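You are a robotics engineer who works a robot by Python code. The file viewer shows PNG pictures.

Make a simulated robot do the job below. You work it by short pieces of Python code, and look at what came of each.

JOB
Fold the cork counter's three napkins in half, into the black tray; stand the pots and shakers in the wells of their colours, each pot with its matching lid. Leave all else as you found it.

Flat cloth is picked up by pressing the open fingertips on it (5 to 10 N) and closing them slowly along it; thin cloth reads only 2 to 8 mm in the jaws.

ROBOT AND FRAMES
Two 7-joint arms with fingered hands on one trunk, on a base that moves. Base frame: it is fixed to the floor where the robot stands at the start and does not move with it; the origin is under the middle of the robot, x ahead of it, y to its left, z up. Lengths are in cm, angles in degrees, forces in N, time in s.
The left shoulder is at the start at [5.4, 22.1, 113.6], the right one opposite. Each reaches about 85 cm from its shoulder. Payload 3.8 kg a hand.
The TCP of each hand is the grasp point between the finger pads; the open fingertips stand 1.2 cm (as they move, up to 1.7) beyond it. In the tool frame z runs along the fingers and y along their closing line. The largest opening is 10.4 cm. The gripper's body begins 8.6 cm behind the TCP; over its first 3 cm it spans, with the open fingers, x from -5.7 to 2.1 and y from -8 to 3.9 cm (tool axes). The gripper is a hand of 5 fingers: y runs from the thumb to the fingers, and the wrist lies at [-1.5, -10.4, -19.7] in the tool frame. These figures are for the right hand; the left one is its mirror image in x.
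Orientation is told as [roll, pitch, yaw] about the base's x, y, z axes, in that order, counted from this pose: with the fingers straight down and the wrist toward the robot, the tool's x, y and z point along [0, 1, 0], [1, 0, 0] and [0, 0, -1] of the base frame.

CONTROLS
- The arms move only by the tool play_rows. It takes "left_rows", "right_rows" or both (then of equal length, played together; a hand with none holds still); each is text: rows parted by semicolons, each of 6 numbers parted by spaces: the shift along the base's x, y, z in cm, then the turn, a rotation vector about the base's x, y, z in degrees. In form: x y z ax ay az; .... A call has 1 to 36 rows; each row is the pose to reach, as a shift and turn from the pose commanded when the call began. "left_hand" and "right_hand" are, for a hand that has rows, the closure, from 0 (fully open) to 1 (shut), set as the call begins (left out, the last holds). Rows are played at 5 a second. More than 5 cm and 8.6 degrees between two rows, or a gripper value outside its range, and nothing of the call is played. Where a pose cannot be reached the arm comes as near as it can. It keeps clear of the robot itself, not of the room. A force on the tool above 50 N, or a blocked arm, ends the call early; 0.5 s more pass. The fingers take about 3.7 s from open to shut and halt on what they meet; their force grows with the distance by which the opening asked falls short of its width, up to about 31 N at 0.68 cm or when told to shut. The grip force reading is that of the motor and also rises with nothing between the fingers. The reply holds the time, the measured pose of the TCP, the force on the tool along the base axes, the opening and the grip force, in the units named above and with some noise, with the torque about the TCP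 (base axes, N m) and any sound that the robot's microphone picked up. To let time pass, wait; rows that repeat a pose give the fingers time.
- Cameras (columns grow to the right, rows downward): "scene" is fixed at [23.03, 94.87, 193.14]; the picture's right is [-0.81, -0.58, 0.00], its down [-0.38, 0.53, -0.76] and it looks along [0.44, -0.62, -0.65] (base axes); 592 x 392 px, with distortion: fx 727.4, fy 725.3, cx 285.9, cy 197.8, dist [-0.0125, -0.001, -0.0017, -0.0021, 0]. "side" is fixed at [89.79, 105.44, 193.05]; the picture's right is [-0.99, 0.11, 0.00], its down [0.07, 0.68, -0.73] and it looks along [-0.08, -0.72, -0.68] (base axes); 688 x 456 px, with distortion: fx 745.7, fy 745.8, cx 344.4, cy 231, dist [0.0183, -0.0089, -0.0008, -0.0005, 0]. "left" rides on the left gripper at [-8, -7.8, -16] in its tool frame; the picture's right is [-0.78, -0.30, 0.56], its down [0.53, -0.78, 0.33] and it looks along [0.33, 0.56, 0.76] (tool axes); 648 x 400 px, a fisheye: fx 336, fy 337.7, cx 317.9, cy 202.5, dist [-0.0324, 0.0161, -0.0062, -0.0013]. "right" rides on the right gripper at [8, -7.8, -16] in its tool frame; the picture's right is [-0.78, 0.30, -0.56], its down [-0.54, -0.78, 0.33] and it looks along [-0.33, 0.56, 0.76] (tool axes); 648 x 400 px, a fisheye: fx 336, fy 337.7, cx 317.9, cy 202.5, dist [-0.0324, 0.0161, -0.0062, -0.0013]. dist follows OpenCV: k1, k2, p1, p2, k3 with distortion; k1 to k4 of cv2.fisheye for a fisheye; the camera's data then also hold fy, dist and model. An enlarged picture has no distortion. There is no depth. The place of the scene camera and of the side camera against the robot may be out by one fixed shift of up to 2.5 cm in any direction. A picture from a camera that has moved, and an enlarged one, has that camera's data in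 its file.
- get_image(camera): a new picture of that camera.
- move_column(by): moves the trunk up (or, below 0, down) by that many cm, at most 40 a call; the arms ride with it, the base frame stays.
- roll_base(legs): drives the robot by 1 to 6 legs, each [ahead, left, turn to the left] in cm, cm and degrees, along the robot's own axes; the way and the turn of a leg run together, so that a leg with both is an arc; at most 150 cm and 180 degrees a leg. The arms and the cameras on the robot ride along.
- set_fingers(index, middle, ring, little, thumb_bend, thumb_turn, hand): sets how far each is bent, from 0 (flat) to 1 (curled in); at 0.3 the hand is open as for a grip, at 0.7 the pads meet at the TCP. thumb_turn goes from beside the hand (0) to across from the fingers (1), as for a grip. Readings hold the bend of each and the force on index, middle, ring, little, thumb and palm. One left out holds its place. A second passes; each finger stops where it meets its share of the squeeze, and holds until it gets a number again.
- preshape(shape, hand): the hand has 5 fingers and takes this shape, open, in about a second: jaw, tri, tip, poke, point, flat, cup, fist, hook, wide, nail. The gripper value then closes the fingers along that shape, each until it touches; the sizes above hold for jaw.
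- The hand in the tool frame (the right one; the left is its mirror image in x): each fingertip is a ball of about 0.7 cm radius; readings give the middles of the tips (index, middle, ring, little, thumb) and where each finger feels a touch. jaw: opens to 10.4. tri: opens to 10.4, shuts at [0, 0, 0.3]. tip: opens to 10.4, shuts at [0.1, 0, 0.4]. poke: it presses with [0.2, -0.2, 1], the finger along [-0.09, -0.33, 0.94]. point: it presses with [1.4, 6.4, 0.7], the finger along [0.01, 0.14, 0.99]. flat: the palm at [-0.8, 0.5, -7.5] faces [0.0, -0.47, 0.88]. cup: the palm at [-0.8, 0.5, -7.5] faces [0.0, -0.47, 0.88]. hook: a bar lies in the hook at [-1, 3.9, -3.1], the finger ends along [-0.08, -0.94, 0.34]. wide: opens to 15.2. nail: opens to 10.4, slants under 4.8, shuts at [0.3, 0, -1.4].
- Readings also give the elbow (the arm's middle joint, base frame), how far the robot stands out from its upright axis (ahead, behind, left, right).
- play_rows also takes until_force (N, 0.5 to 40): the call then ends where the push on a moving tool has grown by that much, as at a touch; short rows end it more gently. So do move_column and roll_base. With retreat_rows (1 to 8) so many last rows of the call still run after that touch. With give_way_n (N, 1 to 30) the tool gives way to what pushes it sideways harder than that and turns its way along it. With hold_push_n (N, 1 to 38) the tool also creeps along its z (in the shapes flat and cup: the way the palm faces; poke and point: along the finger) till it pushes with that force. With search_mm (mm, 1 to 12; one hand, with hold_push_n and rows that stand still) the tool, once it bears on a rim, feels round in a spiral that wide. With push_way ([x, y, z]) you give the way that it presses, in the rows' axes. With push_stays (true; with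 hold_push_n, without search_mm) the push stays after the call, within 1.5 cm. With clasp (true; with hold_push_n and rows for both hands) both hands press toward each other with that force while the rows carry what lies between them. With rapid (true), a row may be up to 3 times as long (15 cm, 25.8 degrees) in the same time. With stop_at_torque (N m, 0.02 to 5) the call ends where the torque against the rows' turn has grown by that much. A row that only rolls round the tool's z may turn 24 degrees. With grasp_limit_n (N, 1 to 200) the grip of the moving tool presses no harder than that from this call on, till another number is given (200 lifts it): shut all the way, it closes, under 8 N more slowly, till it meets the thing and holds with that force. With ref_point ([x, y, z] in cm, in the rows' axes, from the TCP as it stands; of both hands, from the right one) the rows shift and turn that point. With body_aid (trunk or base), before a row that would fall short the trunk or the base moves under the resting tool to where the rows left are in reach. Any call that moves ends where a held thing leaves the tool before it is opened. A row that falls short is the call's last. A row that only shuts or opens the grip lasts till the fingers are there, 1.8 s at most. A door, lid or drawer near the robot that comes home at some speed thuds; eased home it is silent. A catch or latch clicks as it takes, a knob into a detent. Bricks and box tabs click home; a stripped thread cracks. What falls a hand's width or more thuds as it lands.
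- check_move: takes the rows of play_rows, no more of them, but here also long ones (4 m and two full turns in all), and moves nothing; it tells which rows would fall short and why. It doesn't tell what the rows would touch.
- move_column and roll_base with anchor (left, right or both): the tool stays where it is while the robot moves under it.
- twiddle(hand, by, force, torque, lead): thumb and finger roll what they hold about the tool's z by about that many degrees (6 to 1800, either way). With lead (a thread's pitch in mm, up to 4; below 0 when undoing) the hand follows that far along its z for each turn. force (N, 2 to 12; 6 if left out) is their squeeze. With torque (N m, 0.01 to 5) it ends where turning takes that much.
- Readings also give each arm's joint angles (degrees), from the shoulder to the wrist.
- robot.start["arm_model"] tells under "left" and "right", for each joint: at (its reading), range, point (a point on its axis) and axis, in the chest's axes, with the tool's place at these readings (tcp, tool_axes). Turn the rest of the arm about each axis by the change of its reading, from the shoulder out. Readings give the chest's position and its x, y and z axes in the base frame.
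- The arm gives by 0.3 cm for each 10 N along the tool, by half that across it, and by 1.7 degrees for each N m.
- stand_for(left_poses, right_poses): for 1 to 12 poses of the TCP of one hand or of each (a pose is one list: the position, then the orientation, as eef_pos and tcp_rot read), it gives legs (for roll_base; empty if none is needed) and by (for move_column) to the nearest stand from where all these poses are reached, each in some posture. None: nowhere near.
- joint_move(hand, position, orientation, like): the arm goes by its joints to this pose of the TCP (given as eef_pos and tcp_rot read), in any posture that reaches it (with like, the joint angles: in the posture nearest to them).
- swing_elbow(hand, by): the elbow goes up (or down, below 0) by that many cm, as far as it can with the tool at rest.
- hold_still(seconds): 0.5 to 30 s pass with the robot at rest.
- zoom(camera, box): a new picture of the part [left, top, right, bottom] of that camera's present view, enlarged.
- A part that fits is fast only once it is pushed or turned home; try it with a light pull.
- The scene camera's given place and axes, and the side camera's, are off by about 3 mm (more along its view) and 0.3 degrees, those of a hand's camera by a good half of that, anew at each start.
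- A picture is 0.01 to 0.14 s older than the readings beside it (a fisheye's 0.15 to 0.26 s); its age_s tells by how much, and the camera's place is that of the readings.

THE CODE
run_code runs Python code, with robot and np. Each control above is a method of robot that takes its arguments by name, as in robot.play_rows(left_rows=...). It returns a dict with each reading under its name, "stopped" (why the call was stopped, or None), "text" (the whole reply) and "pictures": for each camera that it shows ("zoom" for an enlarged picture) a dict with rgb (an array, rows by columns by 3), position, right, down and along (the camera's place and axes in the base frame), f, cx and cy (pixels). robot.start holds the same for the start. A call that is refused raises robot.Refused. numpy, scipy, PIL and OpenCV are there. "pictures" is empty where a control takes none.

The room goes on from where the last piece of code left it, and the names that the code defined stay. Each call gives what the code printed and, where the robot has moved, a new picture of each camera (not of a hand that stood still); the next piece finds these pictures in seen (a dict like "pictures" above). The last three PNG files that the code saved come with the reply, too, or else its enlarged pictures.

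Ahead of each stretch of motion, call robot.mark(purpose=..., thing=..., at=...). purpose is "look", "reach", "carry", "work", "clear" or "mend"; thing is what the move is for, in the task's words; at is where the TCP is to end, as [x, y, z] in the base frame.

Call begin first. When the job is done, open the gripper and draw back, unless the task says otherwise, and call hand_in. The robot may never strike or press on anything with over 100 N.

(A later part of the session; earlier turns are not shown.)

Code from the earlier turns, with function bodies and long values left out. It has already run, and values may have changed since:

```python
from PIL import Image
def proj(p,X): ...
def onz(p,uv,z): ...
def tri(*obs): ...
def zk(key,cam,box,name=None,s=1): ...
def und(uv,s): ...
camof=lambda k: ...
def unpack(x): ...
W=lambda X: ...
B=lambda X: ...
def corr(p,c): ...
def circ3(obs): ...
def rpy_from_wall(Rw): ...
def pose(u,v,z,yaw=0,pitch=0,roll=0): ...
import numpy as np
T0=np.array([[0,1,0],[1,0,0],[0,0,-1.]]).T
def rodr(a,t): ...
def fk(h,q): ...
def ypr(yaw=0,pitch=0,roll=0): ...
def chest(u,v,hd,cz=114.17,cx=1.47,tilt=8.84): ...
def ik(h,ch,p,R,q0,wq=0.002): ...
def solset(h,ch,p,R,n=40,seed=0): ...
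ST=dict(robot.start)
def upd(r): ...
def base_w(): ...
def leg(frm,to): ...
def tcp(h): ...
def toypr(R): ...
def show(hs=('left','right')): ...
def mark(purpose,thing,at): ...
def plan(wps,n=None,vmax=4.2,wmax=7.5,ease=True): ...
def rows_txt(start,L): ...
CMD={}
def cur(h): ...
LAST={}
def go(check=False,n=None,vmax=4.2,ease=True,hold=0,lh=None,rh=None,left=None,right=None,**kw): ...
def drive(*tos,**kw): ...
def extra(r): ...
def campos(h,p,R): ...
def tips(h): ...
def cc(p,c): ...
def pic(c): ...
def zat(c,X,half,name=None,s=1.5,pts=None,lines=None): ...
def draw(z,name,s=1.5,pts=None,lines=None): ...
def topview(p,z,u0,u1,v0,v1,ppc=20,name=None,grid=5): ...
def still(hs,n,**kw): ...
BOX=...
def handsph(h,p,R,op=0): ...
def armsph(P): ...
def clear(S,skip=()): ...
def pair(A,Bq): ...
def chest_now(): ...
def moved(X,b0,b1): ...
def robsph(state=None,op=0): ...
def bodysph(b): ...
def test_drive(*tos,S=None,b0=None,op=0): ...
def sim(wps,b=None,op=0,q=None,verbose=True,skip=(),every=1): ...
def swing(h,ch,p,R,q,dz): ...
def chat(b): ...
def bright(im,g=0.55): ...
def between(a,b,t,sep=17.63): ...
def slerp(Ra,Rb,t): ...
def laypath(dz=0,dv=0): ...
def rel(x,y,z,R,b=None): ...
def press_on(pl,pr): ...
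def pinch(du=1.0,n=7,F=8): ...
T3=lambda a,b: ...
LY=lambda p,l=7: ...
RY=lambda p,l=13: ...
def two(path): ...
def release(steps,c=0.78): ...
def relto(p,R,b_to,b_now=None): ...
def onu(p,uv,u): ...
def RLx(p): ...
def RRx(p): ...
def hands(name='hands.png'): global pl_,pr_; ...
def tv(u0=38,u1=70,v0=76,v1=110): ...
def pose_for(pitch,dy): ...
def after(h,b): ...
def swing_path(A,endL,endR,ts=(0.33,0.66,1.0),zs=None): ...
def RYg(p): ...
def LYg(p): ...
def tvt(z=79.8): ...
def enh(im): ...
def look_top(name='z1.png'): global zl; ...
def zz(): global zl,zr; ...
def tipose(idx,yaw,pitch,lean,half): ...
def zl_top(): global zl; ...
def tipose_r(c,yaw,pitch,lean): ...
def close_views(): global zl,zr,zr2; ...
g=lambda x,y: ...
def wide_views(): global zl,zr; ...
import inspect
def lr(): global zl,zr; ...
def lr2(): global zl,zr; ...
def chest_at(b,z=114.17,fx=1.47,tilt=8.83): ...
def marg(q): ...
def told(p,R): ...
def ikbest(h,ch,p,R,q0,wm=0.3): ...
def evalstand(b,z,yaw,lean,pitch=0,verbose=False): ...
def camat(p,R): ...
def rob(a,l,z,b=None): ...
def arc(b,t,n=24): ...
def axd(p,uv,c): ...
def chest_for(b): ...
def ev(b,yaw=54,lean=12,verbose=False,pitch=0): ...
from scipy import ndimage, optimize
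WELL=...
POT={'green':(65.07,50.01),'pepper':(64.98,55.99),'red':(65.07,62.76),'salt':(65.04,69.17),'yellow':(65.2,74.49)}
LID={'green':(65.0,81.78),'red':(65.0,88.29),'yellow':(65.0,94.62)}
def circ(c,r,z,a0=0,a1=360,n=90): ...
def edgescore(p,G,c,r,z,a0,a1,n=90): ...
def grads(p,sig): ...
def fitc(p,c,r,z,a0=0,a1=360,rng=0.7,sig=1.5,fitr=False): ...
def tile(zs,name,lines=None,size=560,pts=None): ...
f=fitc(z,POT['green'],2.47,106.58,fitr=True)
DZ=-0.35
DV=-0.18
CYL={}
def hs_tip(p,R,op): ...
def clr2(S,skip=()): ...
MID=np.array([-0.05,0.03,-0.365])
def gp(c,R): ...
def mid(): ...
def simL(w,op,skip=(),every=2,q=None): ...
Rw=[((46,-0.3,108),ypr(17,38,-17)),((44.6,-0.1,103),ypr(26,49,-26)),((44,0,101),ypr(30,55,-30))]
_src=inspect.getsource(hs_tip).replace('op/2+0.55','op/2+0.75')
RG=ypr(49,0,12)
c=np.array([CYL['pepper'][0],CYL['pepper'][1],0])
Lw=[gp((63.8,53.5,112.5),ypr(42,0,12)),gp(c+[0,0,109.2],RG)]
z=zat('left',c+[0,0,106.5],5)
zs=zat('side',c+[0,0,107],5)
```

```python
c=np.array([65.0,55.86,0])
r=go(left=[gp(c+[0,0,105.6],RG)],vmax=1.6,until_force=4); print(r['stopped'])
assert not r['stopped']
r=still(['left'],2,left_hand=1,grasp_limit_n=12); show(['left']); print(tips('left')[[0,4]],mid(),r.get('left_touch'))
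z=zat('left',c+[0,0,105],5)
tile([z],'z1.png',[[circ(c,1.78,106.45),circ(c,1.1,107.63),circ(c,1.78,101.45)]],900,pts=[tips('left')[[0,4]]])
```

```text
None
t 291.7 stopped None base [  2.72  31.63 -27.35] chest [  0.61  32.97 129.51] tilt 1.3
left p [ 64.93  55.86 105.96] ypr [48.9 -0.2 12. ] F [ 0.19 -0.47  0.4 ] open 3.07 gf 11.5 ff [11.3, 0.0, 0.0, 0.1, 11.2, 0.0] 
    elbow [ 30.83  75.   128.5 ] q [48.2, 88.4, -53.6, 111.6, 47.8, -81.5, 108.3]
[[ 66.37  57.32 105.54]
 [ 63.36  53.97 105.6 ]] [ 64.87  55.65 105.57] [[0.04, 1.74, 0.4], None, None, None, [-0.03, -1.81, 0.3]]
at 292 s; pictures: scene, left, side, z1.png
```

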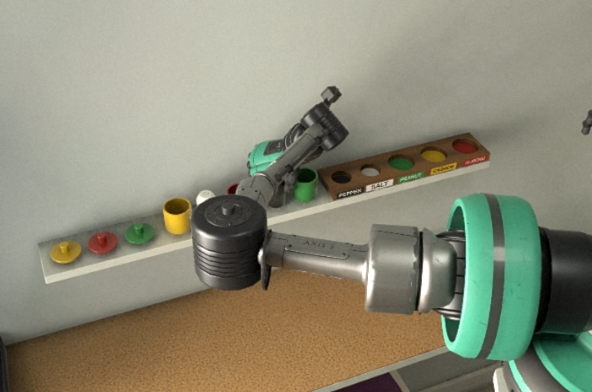

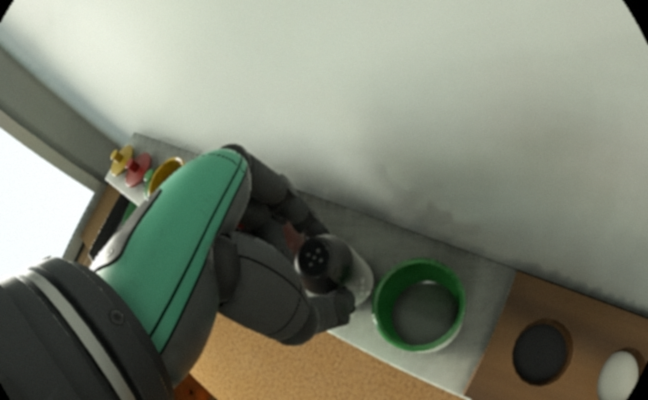

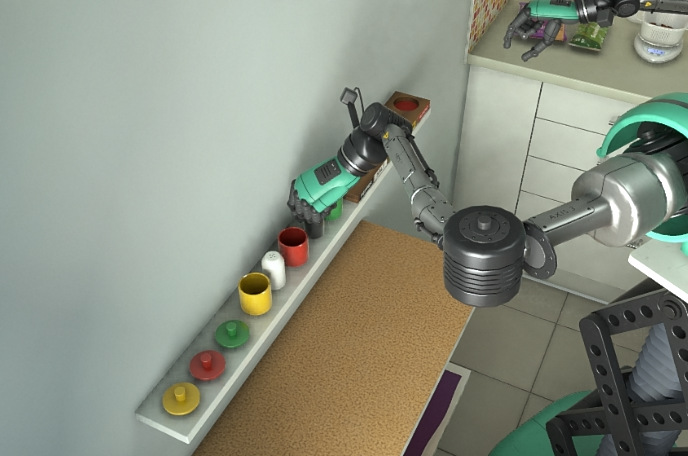

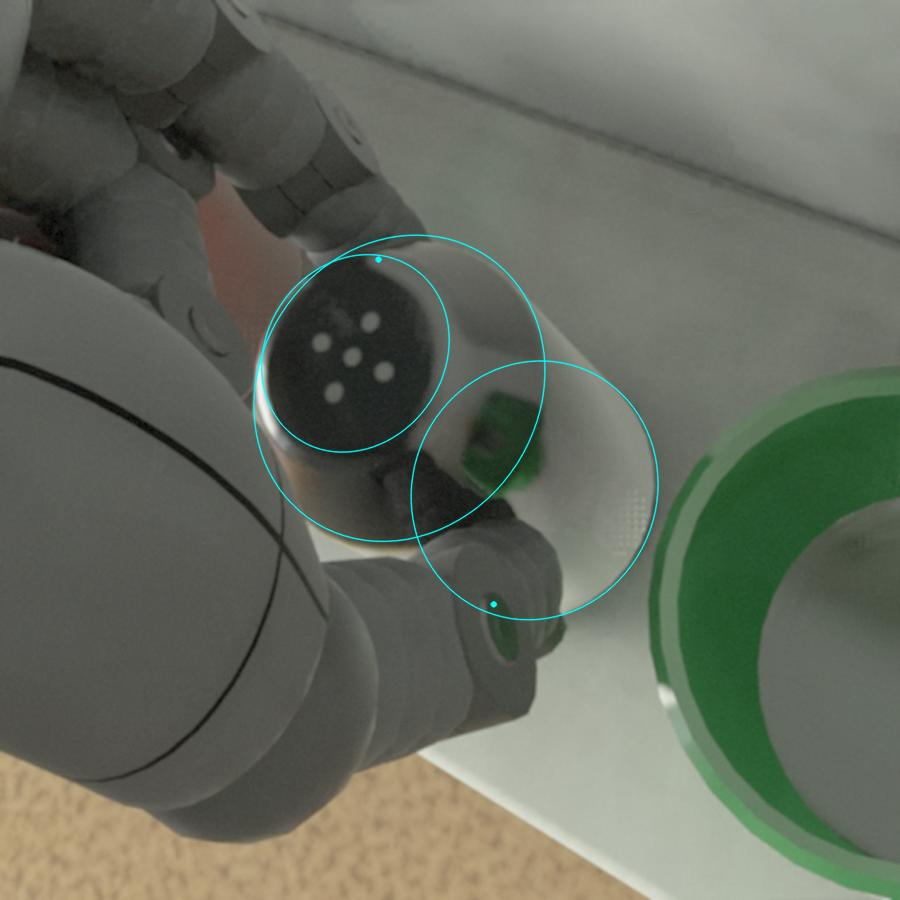

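```python
ZR=103.17
def wellfit(k,a0=0,a1=360,show_=False,c0=None):
    w=WELL[k]; z=zat('left',[w[0],w[1],ZR],4.5); f=fitc(z,(w[0],w[1]+DV) if c0 is None else c0,w[2],ZR,a0,a1,rng=0.5); return f,z
f,z=wellfit('pepper'); print(f)
p0,R0=cur('left'); obj=np.array([64.97,55.84,101.45]); off=p0-obj
def carry(off,frm,to,zup,zend,R=None):
    R=cur('left')[1] if R is None else R; s=np.sign(to[1]-frm[1])
    P=[(frm[0],frm[1],frm[2]+0.6*(zup-frm[2])),(frm[0],frm[1]+s*1.6,zup),(to[0],to[1]-s*2.0,zup),(to[0],to[1],zend+0.45*(zup-zend)),(to[0],to[1],zend)]
    return [(np.array(p)+off,R) for p in P]
Lw=carry(off,obj,(f[0],f[1]),107.0,ZR+0.55)
simL(Lw,3.1,skip=('pepper',))
go(left=Lw,check=True,vmax=3)
o=LAST['left']; print(np.array([p-off for p,R in o]).round(1))
```

```text
[65.42 42.04]
e 0.01 margin 9 [  58.   62.  -53.  106.   38. -103.  110.] [ 38.  66. 122.] [('wall', (1.1, 2, (65.4, 45.8, 111.5))), ('green', (1.39, 4, (65.0, 55.9, 106.7))), ('red', (1.99, 1, (65.0, 55.9, 106.7)))]
9 rows; every row is in reach
left fingertips at the last pose, as now bent (base frame): [[79.8, 0.6, 107.8], [76.8, 1.8, 113.4], [76.0, 3.5, 113.9], [75.7, 4.6, 114.1], [75.5, -0.7, 107.9]]
[[ 65.   55.8 102.8]
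 [ 65.   55.8 104.8]
 [ 65.   54.2 107. ]
 [ 65.1  51.8 107. ]
 [ 65.2  48.8 107. ]
 [ 65.4  45.9 107. ]
 [ 65.4  43.3 106.8]
 [ 65.4  42.  105. ]
 [ 65.4  42.  103.7]]
at 292 s; pictures: scene, side, 716_zoom.png
```

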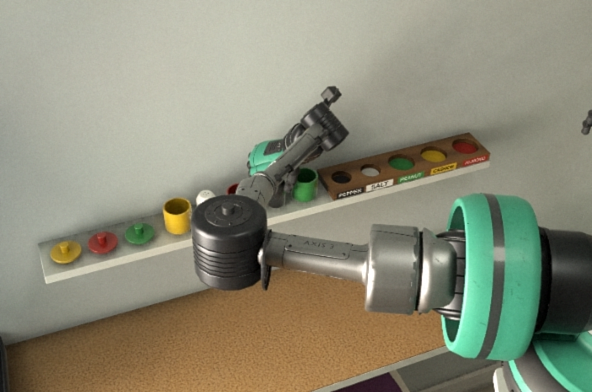

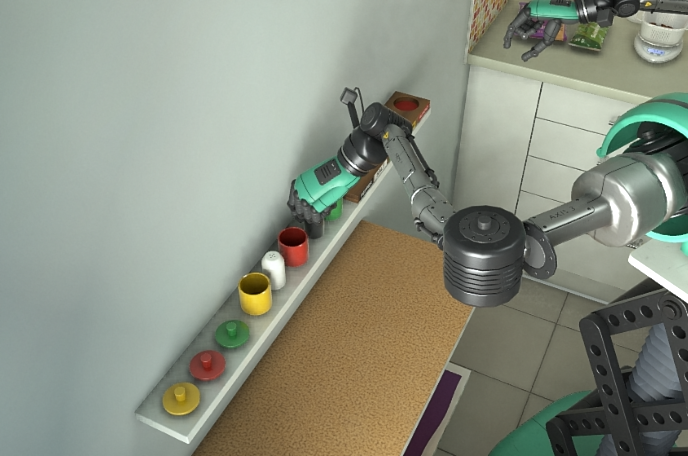

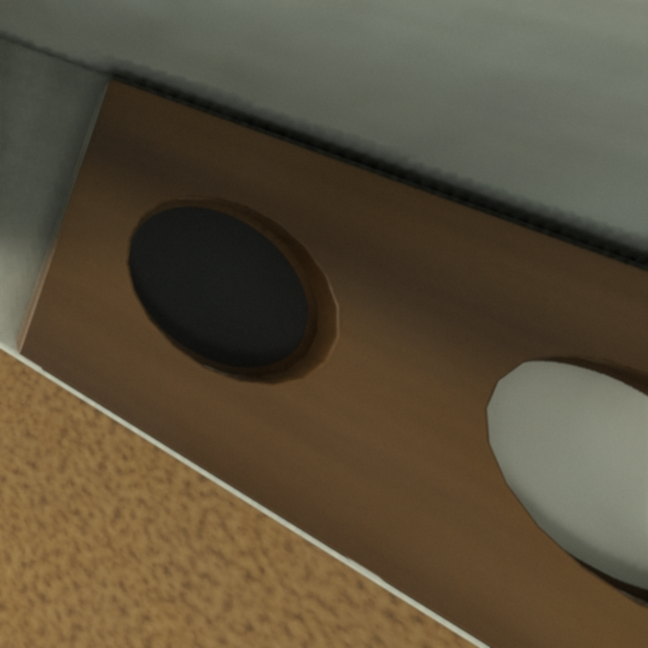

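```python
tile([z],'z3.png',[[circ(f,1.99,ZR)]],700)
tg=np.array([65.48,41.95])
Lw=carry(off,obj,tg,107.3,ZR+0.55)
mark('carry','pepper shaker',np.r_[tg,ZR-1.1]+off)
r=go(left=Lw,vmax=3); show(['left'])
o=tcp('left')[0]-off; print(o)
z=zat('left',o+[0,0,1.5],4); zr=zat('right',o+[0,0,1.5],4); zs=zat('side',o+[0,0,1.5],4); zc=zat('scene',o+[0,0,1.5],4)
tile([z],'z1.png',[[circ(o,1.78,o[2]),circ(o,1.1,o[2]+6.18),circ(tg,1.99,ZR)]],900)
tile([zr,zs,zc],'z2.png',None,450)
```

```text
t 294.2 stopped None base [  2.72  31.64 -27.35] chest [  0.6   32.98 129.5 ] tilt 1.3
left p [ 65.41  41.99 108.2 ] ypr [48.9 -0.2 12. ] F [ 0.02 -0.22 -0.5 ] open 3.07 gf 11.9 ff [11.1, 0.0, 0.0, 0.0, 11.0, 0.0] 
    elbow [ 38.22  66.09 122.19] q [58.0, 61.9, -53.5, 106.0, 37.9, -103.3, 110.1]
[ 65.38  41.9  103.69]
at 294 s; pictures: scene, left, side, z3.png, z1.png, z2.png
```

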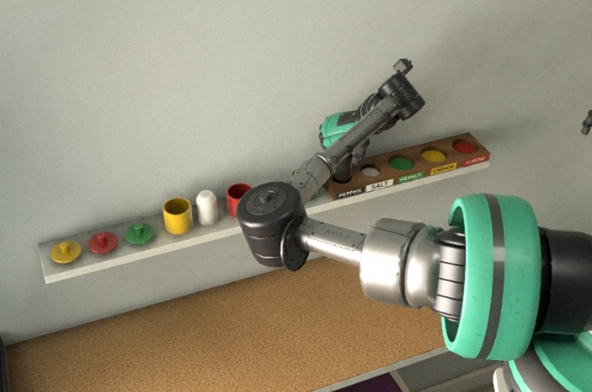

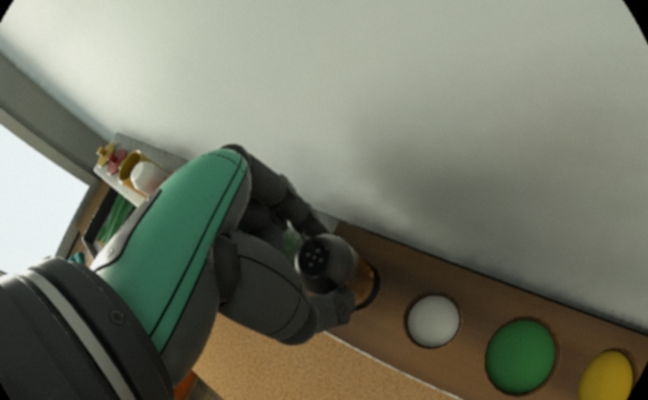

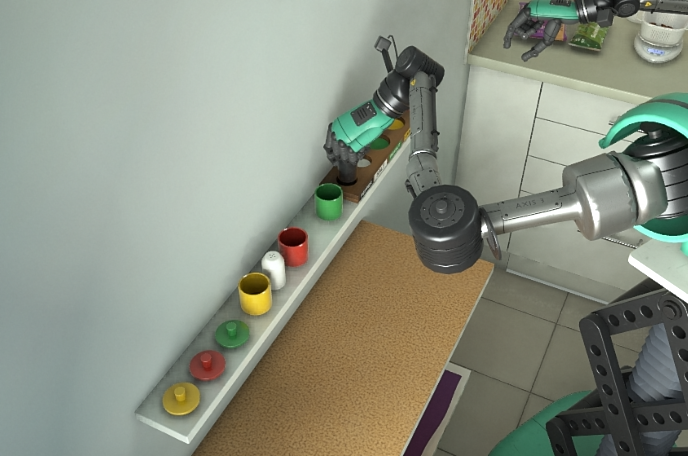

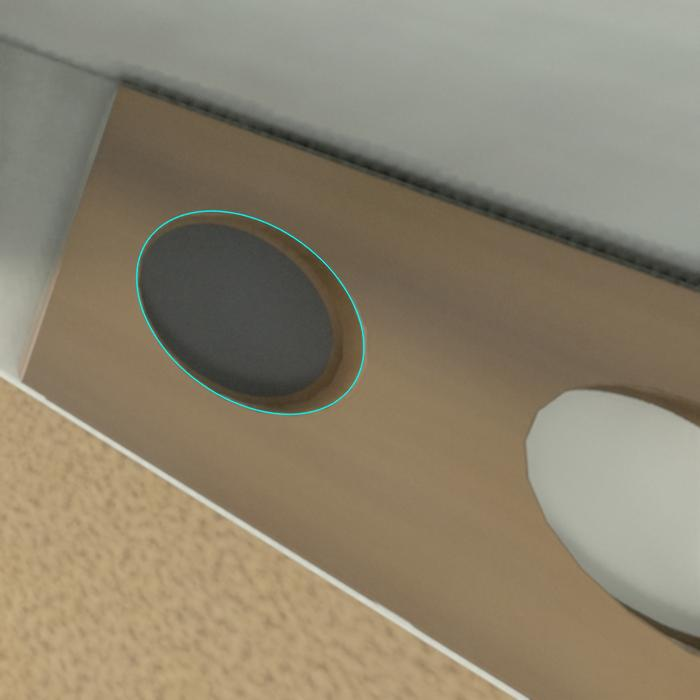

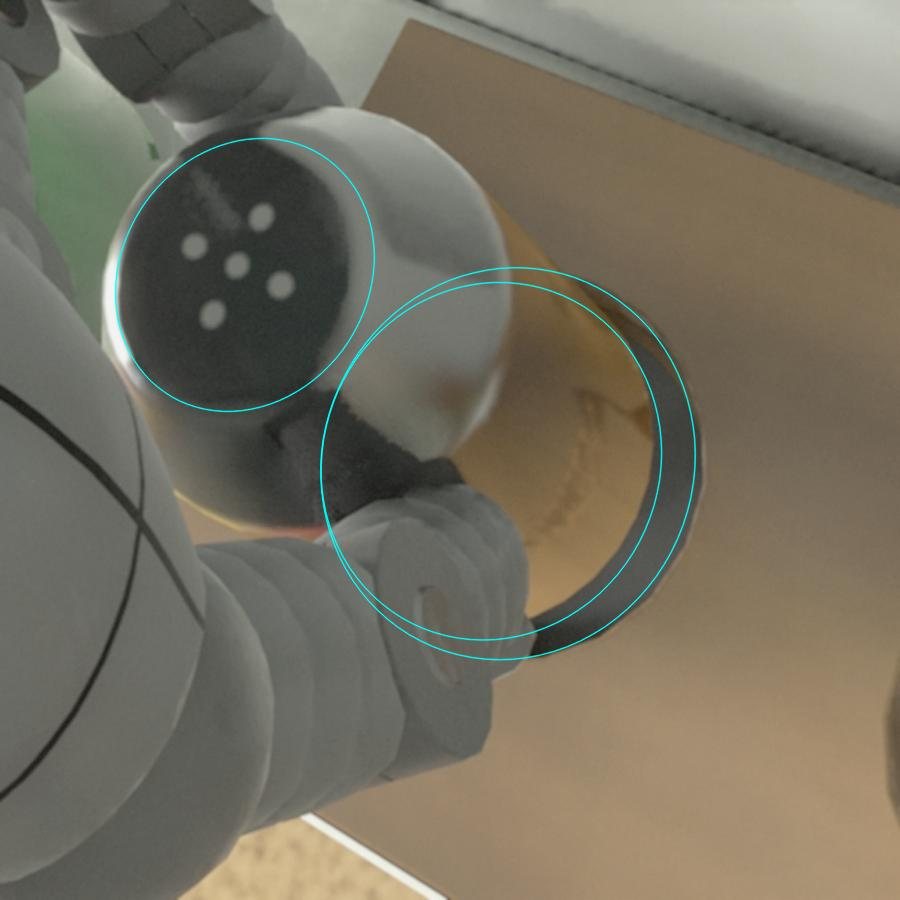

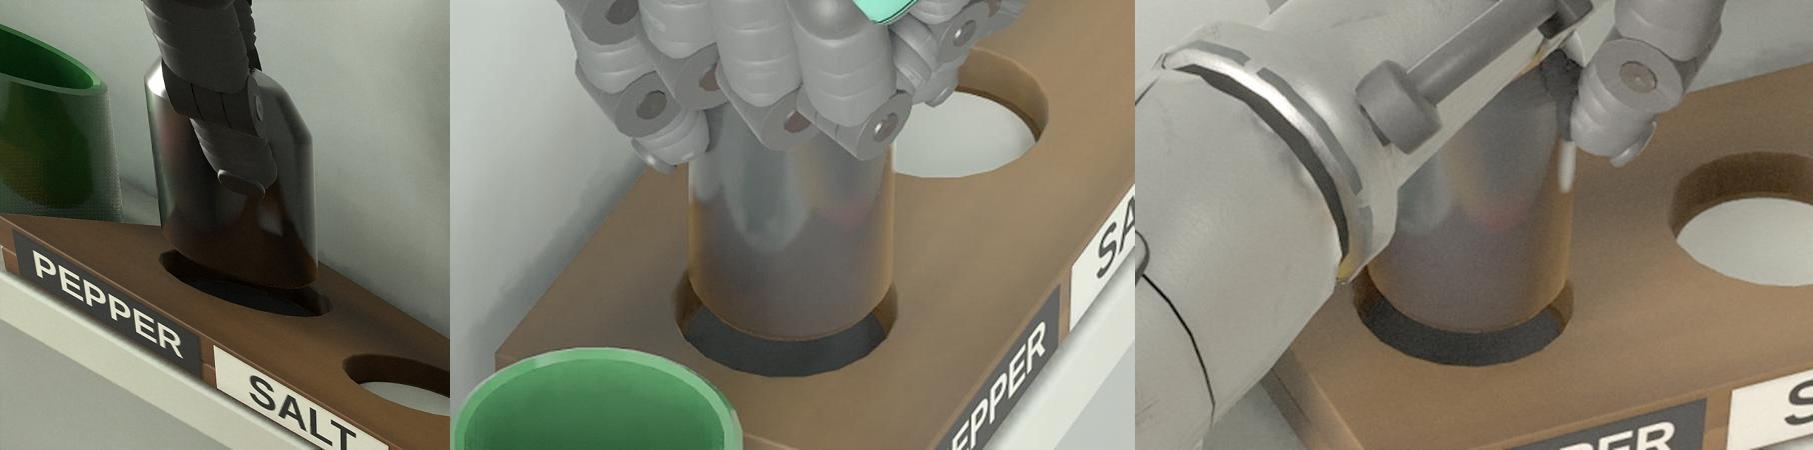

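```python
p,R=cur('left')
def lower(d,depth,f=2.5,step=0.45):
    p,R=cur('left'); n=int(np.ceil(depth/step))
    rows=[(p+np.r_[np.array(d)*min(1,(i+1)/1),-depth*(i+1)/n],R) for i in range(n)]
    r=upd(robot.play_rows(left_rows=rows_txt((p,R),rows),until_force=f))
    if r['stopped']: CMD.pop('left',None)
    else: CMD['left']=rows[-1]
    return r
r=lower((0.05,-0.08),1.9); show(['left']); print(tcp('left')[0]-off,[l for l in r['text'].split('\n') if 'sound' in l or 'stop' in l])
o=tcp('left')[0]-off
zr=zat('right',o+[0,0,2.5],4); zs=zat('side',o+[0,0,2.5],4); zc=zat('scene',o+[0,0,2.5],4); tile([zr,zs,zc],'z2.png',None,450)
```

```text
t 296.0 stopped stopped in row 5 (left hand): the force on the tool changed by as much as was asked; the commanded pose now lies on the row's line, as far along as the tool got base [  2.73  31.64 -27.35] chest [  0.62  32.96 129.5 ] tilt 1.4
left p [ 65.55  41.9  106.67] ypr [48.9 -0.2 12. ] F [ 0.3  -0.28 -0.3 ] open 3.04 gf 12.0 ff [11.3, 0.1, 0.0, 0.0, 11.1, 0.0] 
    elbow [ 38.15  66.04 121.7 ] q [56.4, 61.6, -53.9, 105.4, 36.9, -101.7, 110.8]
[ 65.52  41.81 102.16] ["stopped in row 5 (left hand): the force on the tool changed by as much as was asked; the commanded pose now lies on the row's line, as far along as the tool got"]
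at 296 s; pictures: scene, left, side, z2.png
```

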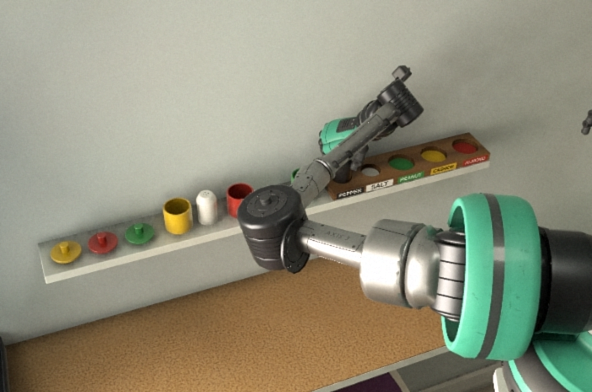

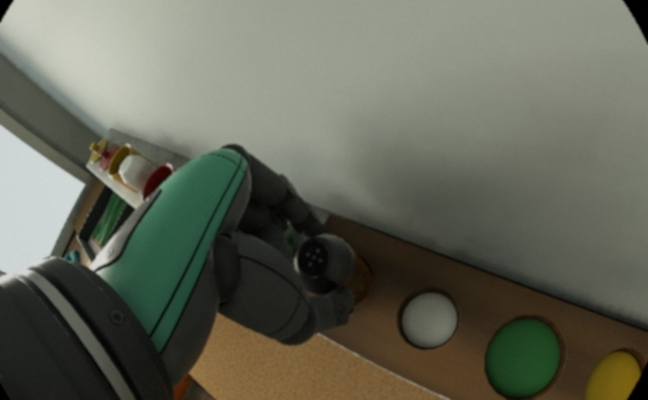

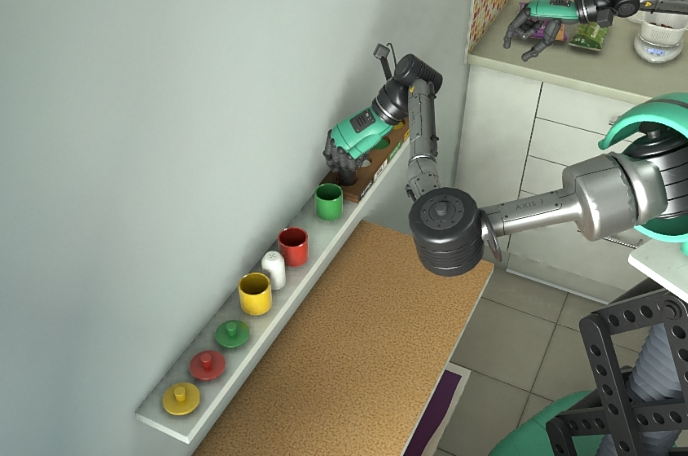

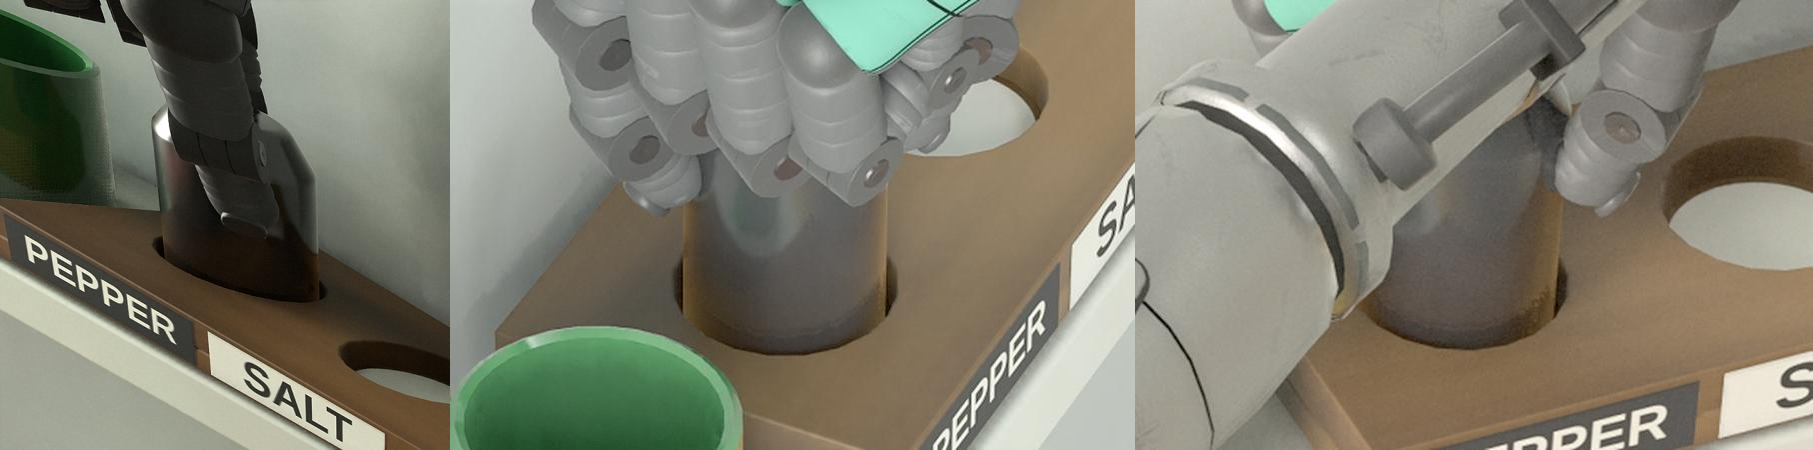

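```python
def setcyl(k,u,v,dz):
    CYL[k][0]=u; CYL[k][1]=v; CYL[k][3]+=dz; CYL[k][4]+=dz
setcyl('pepper',65.5,41.85,0.62)
def goL(w,pre=0,vmax=4.2,**kw):
    "rows through the waypoints, after `pre` short rows that give the fingers time"
    s=cur('left'); out=plan({'left':[s]+[(np.array(p,float),R) for p,R in w]},None,vmax)['left']
    out=[(s[0]+[0,0,0.0],s[1])]*pre+out
    r=upd(robot.play_rows(left_rows=rows_txt(s,out),**kw))
    if r['stopped'] or np.linalg.norm(tcp('left')[0]-out[-1][0])>0.8: CMD.pop('left',None)
    else: CMD['left']=out[-1]
    return r
m=mid(); c=np.array([65.0,81.6,0])
Lw=[gp((m[0],m[1],109.3),RG),gp((65,45,111.2),RG),gp((64.7,74,111),RG),gp(c+[0,-0.6,108.5],RG),gp(c+[0,0,105.9],RG)]
simL(Lw,4.5)
mark('clear','pepper shaker',Lw[0][0])
r=still(['left'],1,left_hand=0.55); print(ST['left_opening'])
mark('reach','green lid',gp(c+[0,0,103.45],RG)[0])
r=goL(Lw); show(['left'])
def lidfit(k,c):
    z=zat('left',[c[0],c[1],103],4); f1=fitc(z,c,2.58,102.45,rng=0.5); f2=fitc(z,c,0.75,104.12,rng=0.5)
    tile([z],'z1.png',[[circ(f1,2.58,102.45),circ(f2,0.75,104.12)]],800,pts=[tips('left')[[0,4]]]); return f1,f2
print(lidfit('green',c[:2]),mid())
```

```text
e 0.01 margin 9 [ 49. 111. -70.  90.  70. -45.  79.] [ 23.  78. 135.] [('pepper', (0.45, 4, (65.5, 41.9, 107.4))), ('wall', (0.8, 2, (65.5, 41.9, 107.4))), ('greenknob', (2.1, 4, (65.0, 81.7, 106.3))), ('yellow', (2.26, 4, (65.0, 81.6, 107.0)))]
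4.64
t 300.7 stopped None base [  2.72  31.63 -27.35] chest [  0.62  32.96 129.5 ] tilt 1.4
left p [ 65.01  81.64 106.2 ] ypr [49.1  0.2 12.1] F [0.22 0.02 0.4 ] open 4.67 gf 0.0 ff [0.1, 0.0, 0.0, 0.0, 0.0, 0.0] 
    elbow [ 22.7  78.2 135.6] q [49.1, 111.3, -70.0, 90.6, 69.3, -44.6, 80.0]
(array([65.03, 81.79]), array([65.04, 81.7 ])) [ 65.07  81.65 105.86]
at 301 s; pictures: scene, left, side, z1.png
```

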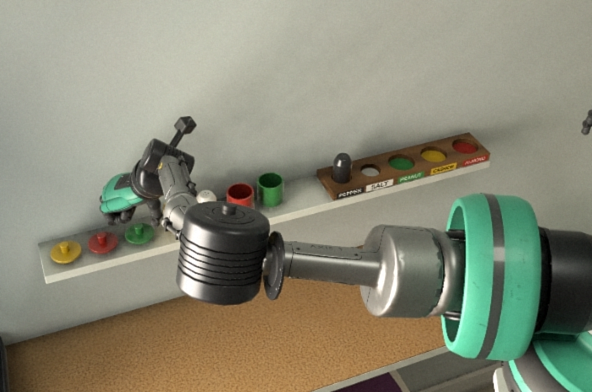

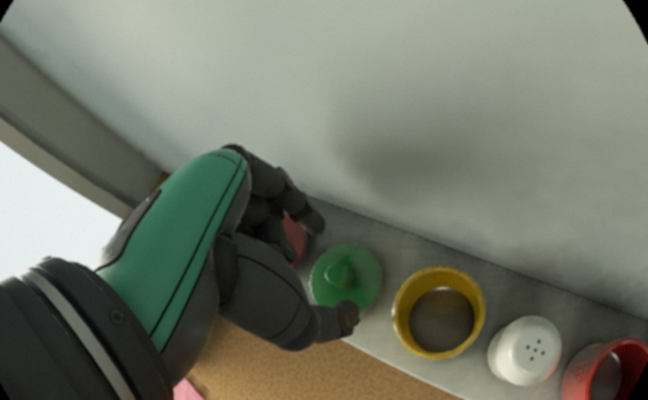

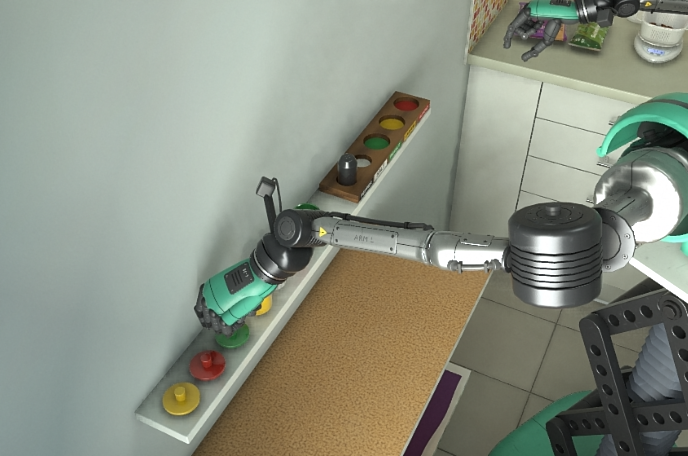

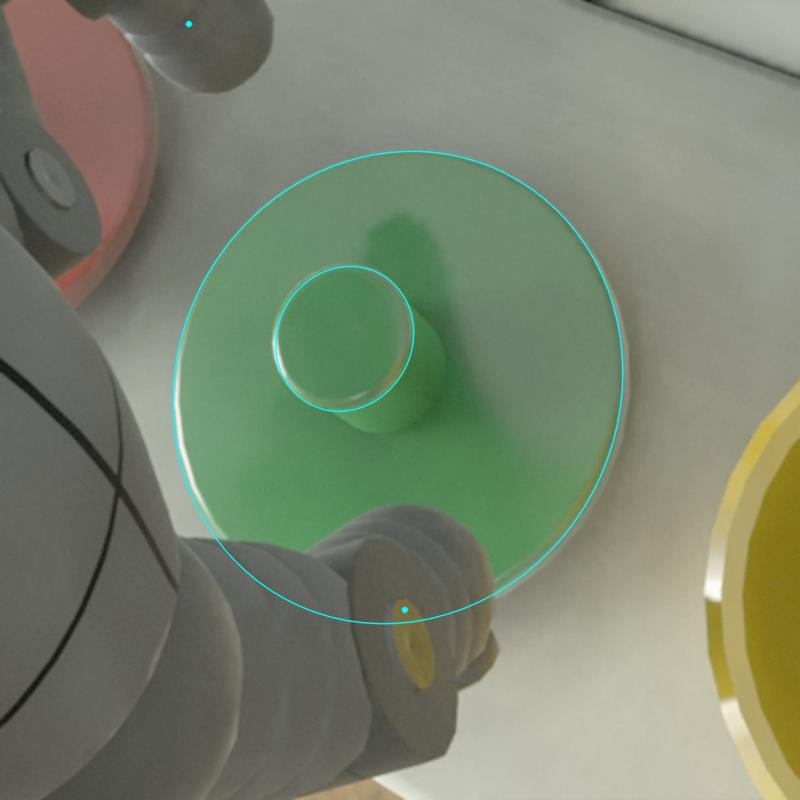

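```python
print(r['text'])
out=plan({'left':[gp(m,RG)]+Lw},None,4.2)['left']; print(np.array([p for p,R in out]).round(1))
zc=zat('scene',[65,52,105],12); zr=zat('right',[65,52,105],12)
tile([zc],'z1.png',None,700); tile([zr],'z2.png',None,800)
```

```text
t: 300.7
left_eef_pos: [98.84, 33.5, 106.2]
left_tcp_rot: [-12.1, -0.2, 16.4]
left_force: [0.2, -0.1, 0.4]
left_moment: [0.03, 0.04, 0.02]
left_opening: 4.67
left_grasp_force: 0.0
left_shape: tip
left_bend: [0.51, 0.93, 0.95, 0.96, 0.52, 1.0]
left_finger forces: [0.1, 0.0, 0.0, 0.0, 0.0, 0.0]
left_fingertips: [[0.1, 3.22, 0.38], [0.94, -0.41, -4.75], [2.53, -0.72, -5.53], [3.69, -0.94, -6.23], [-0.04, -3.14, 0.31]]
left_joint angles: [49.1, 111.3, -70.0, 90.6, 69.3, -44.6, 80.0]
left_elbow: [61.4, 53.49, 135.6]
right_eef_pos: [39.72, -25.97, 113.03]
right_tcp_rot: [8.8, -25.6, -28.2]
right_force: [0.0, 0.1, 0.0]
right_moment: [0.0, 0.0, -0.02]
right_opening: 2.93
right_grasp_force: 0.0
right_shape: tip
right_bend: [0.58, 0.93, 0.95, 0.96, 0.58, 1.0]
right_finger forces: [0.0, 0.1, 0.0, 0.1, 0.0, 0.1]
right_fingertips: [[0.05, 2.09, 0.37], [-0.83, -0.32, -4.63], [-2.57, -0.71, -5.45], [-3.54, -0.83, -6.2], [0.01, -2.28, 0.25]]
right_joint angles: [69.8, 56.6, -70.7, 110.3, -119.1, 33.7, -150.3]
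right_elbow: [-9.99, -13.6, 123.62]
left joints allow a turn about the tool's z of: [30.0, -100.0]
trunk travel left (down, up): [-36.5, 9.1]
robot x, y, heading: [19.4, 25.13, -60.1]
stands out: [59.0, 37.0, 78.0, 52.0]
chest position: [18.35, 27.39, 129.5]
chest axes: [[0.4976, -0.8671, -0.0236], [0.8673, 0.4978, -0.0002], [0.0119, -0.0204, 0.9997]]
[[ 65.5  41.9 108.6]
 [ 65.2  43.1 111. ]
 [ 64.9  47.1 111.6]
 [ 64.9  50.9 111.6]
 [ 64.8  54.9 111.5]
 [ 64.8  59.  111.5]
 [ 64.7  63.1 111.5]
 [ 64.7  67.2 111.5]
 [ 64.7  71.3 111.4]
 [ 64.7  75.2 111.3]
 [ 64.9  79.6 110. ]
 [ 65.   81.3 108.2]
 [ 65.   81.7 106.3]]
at 301 s; pictures: z1.png, z2.png
```

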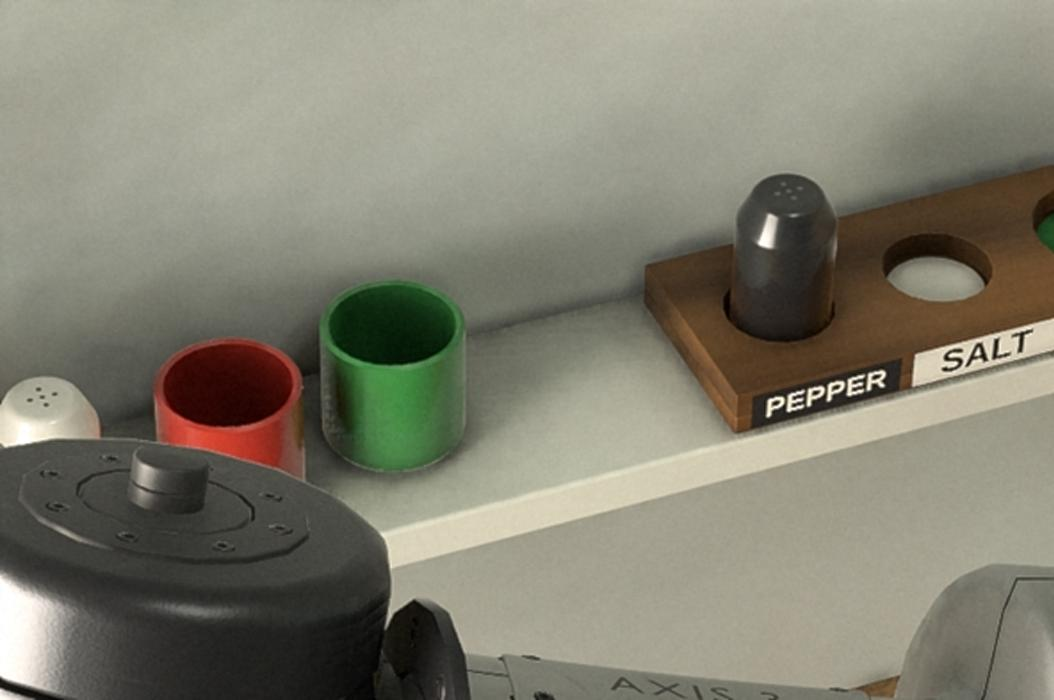

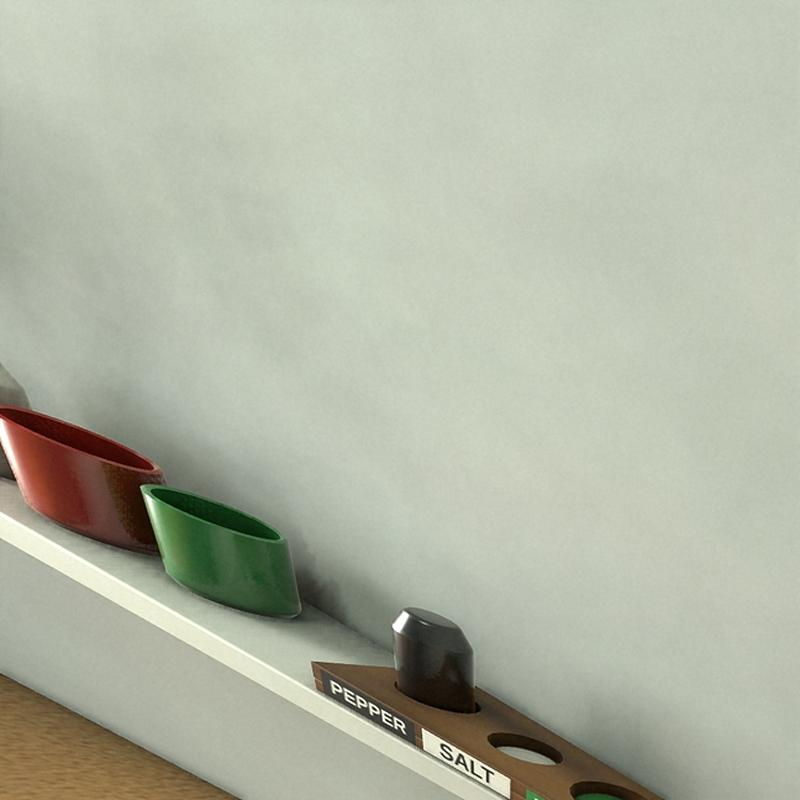

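```python
g0=onz(zc,np.array([393,322])*392/700,106.58); print(g0)
z=zat('scene',[g0[0],g0[1],106],4.5); fg=fitc(z,g0[:2],2.47,106.58,rng=0.5); print('green',fg)
zs=[z]; ls=[[circ(fg,2.47,106.58)]]
for k in('red','yellow'):
    z=zat('left',[*POT[k],106],4.5); f=fitc(z,(POT[k][0],POT[k][1]+DV),2.47,106.23,rng=0.6); print(k,f); zs.append(z); ls.append([circ(f,2.47,106.23)])
tile(zs,'z1.png',ls,450)
CYL['green'][:2]=[fg[0],fg[1]+DV]
```

```text
[ 66.2   56.45 106.58]
green [66.02 56.51]
red [65.09 63.11]
yellow [65.26 74.62]
at 301 s; pictures: z1.png
```

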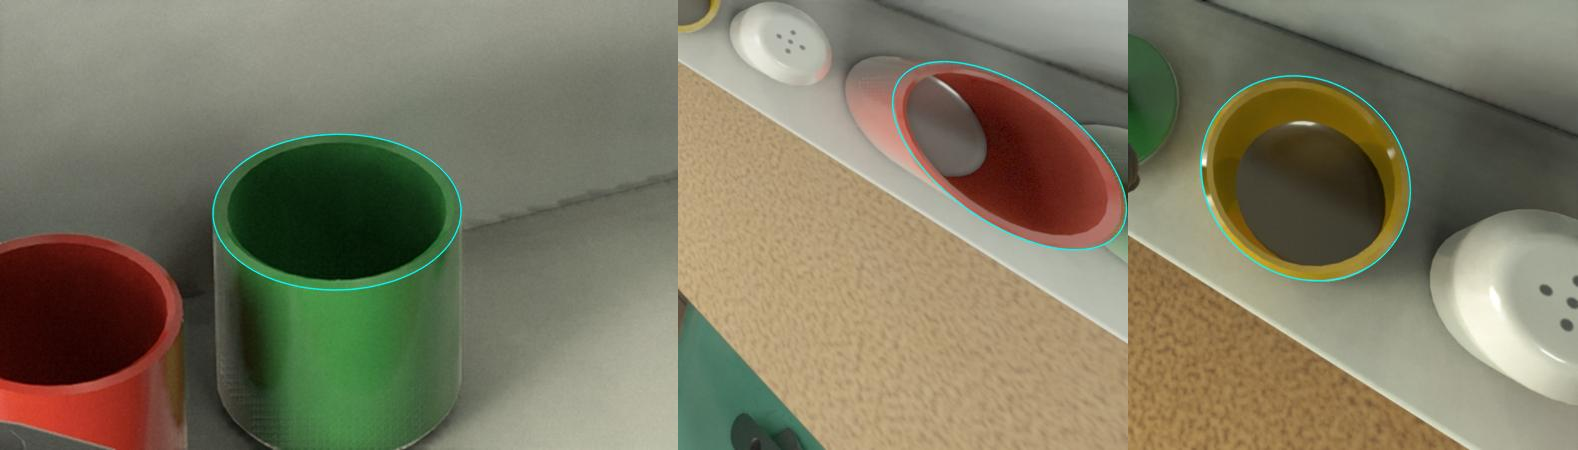

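```python
def fit3(p,c,r,z,a0=0,a1=360,sig=1.5):
    G=grads(p,sig); x0=np.r_[c[0],c[1],z]; d=(x0-p['position']); d/=abs(d[2])
    o=optimize.minimize(lambda x:-edgescore(p,G,x[:2],r,x[2],a0,a1,160),x0,method='Nelder-Mead',options=dict(xatol=2e-3,initial_simplex=np.vstack([x0,x0+[.04,0,0],x0+[0,.04,0],x0+0.25*d])))
    return o.x
print(pic('left')['position'])
z=zat('left',[65.26,74.6,106],4); print('yellow rim',fit3(z,(65.26,74.62),2.47,106.23),'inner',fitc(z,(65.26,74.62),2.17,106.23,rng=0.1,fitr=True))
z=zat('left',[65,81.7,103],4); print('disc',fit3(z,(65.03,81.79),2.58,102.45,-150,120))
z1=zat('left',[65,69.2,107.6],2.5); z2=zat('scene',[65,69.2,108],2.5); z3=zat('side',[65,85,104],5)
tile([z1,z2],'z1.png',None,600,pts=[[[65.1,69.3,107.63]],[[65.04,69.17,107.98]]])
tile([z3],'z2.png',None,700,pts=[tips('left')+[0,0,0.35]])
for yaw in(58,64,70,76):
    for ln in(12,18,24):
        print(yaw,ln,clr2(hs_tip(*gp((66.02,56.45,105.35),ypr(yaw,0,ln)),5.7),('green',)))
```

```text
[ 63.39  72.68 123.62]
yellow rim [ 65.27  74.64 106.06] inner [65.25 74.62  2.14]
disc [ 65.04  81.83 102.37]
58 12 [(0.7, 'wall', 2), (0.93, 'red', 1), (4.84, 'salt', 18)]
58 18 [(0.77, 'red', 1), (1.0, 'wall', 1), (4.54, 'salt', 18)]
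58 24 [(0.61, 'red', 1), (1.2, 'wall', 1), (4.31, 'salt', 18)]
64 12 [(0.56, 'red', 1), (1.2, 'wall', 2), (5.24, 'salt', 18)]
64 18 [(0.41, 'red', 1), (1.4, 'wall', 1), (5.02, 'salt', 18)]
64 24 [(0.27, 'red', 1), (1.6, 'wall', 0), (4.86, 'salt', 18)]
70 12 [(0.24, 'red', 1), (0.4, 'wall', 31), (5.72, 'salt', 18)]
70 18 [(0.13, 'red', 1), (1.9, 'wall', 1), (5.57, 'salt', 18)]
70 24 [(0.02, 'red', 1), (1.9, 'wall', 0), (5.34, 'salt', 2)]
76 12 [(-0.6, 'wall', 31), (0.03, 'red', 1), (5.59, 'salt', 2)]
76 18 [(-0.03, 'red', 1), (1.4, 'wall', 31), (5.4, 'salt', 2)]
76 24 [(-0.07, 'red', 1), (2.3, 'wall', 0), (5.22, 'salt', 2)]
at 301 s; pictures: z1.png, z2.png
```

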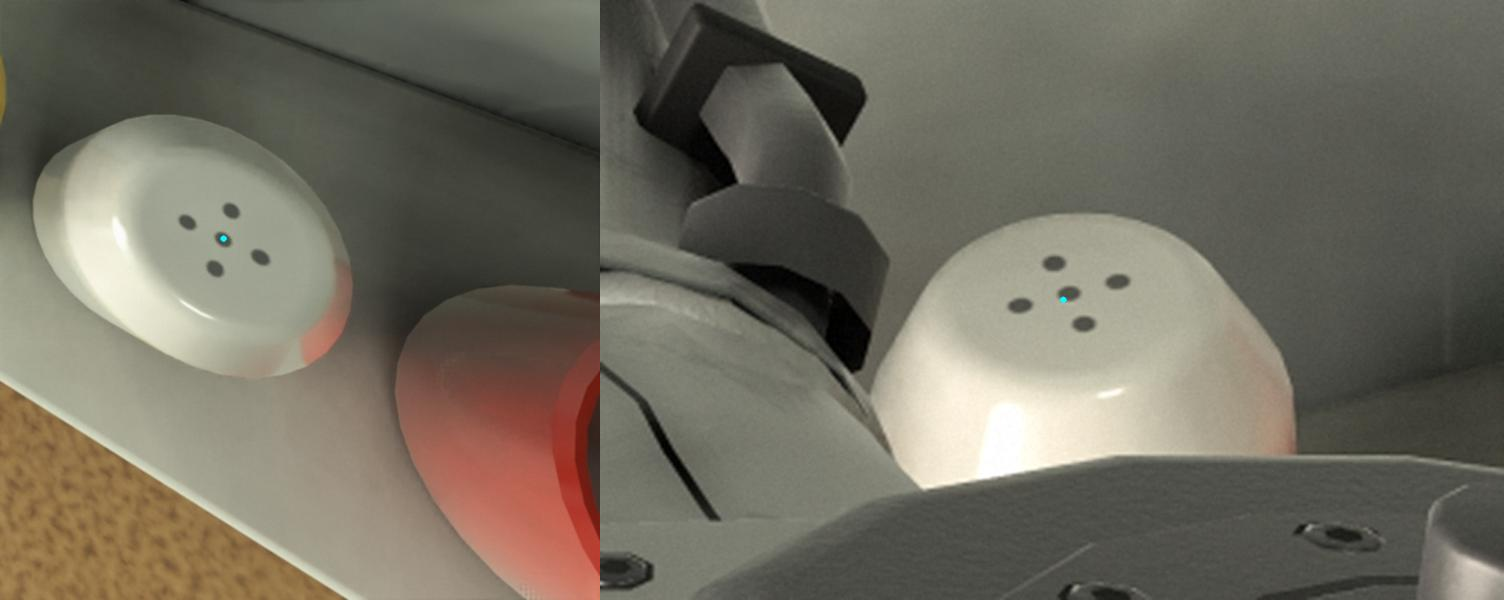

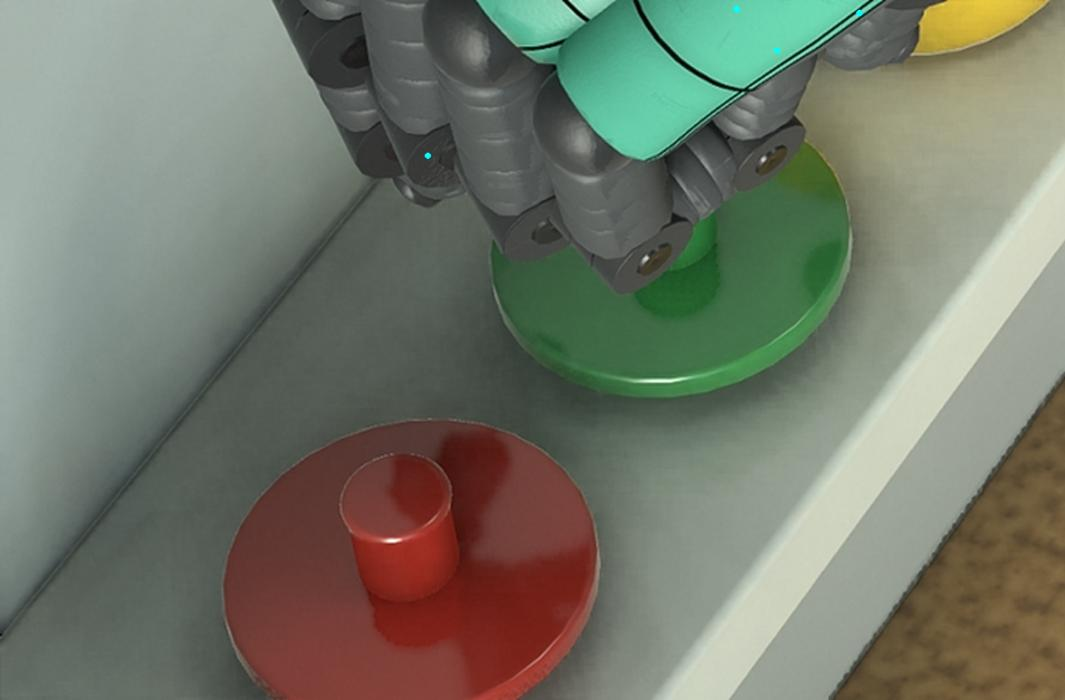

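```python
c=np.array([65.04,81.77,0])
r=go(left=[gp(c+[0,0,103.42],RG)],vmax=0.9,lh=0.74,until_force=3); print(r['stopped'],mid(),ST['left_opening'])
assert not r['stopped']
r=still(['left'],2,left_hand=1,grasp_limit_n=12); show(['left']); print(tips('left')[[0,4]],mid(),r.get('left_touch'))
z=zat('left',[c[0],c[1],103],4); f1=fitc(z,c,2.58,102.37,-140,60,rng=0.4); f2=fitc(z,c,0.75,104.05,rng=0.4); print(f1,f2)
tile([z],'z1.png',[[circ(f1,2.58,102.37),circ(f2,0.75,104.05)]],800,pts=[tips('left')[[0,4]]])
```

```text
stopped in row 5 (left hand): the force on the tool changed by as much as was asked; the commanded pose now lies on the row's line, as far along as the tool got [ 65.19  81.75 103.75] 2.78
Traceback (most recent call last):
  File "code181", line 3, in <module>
    assert not r['stopped']
           ^^^^^^^^^^^^^^^^
AssertionError
at 303 s; pictures: scene, left, side
```

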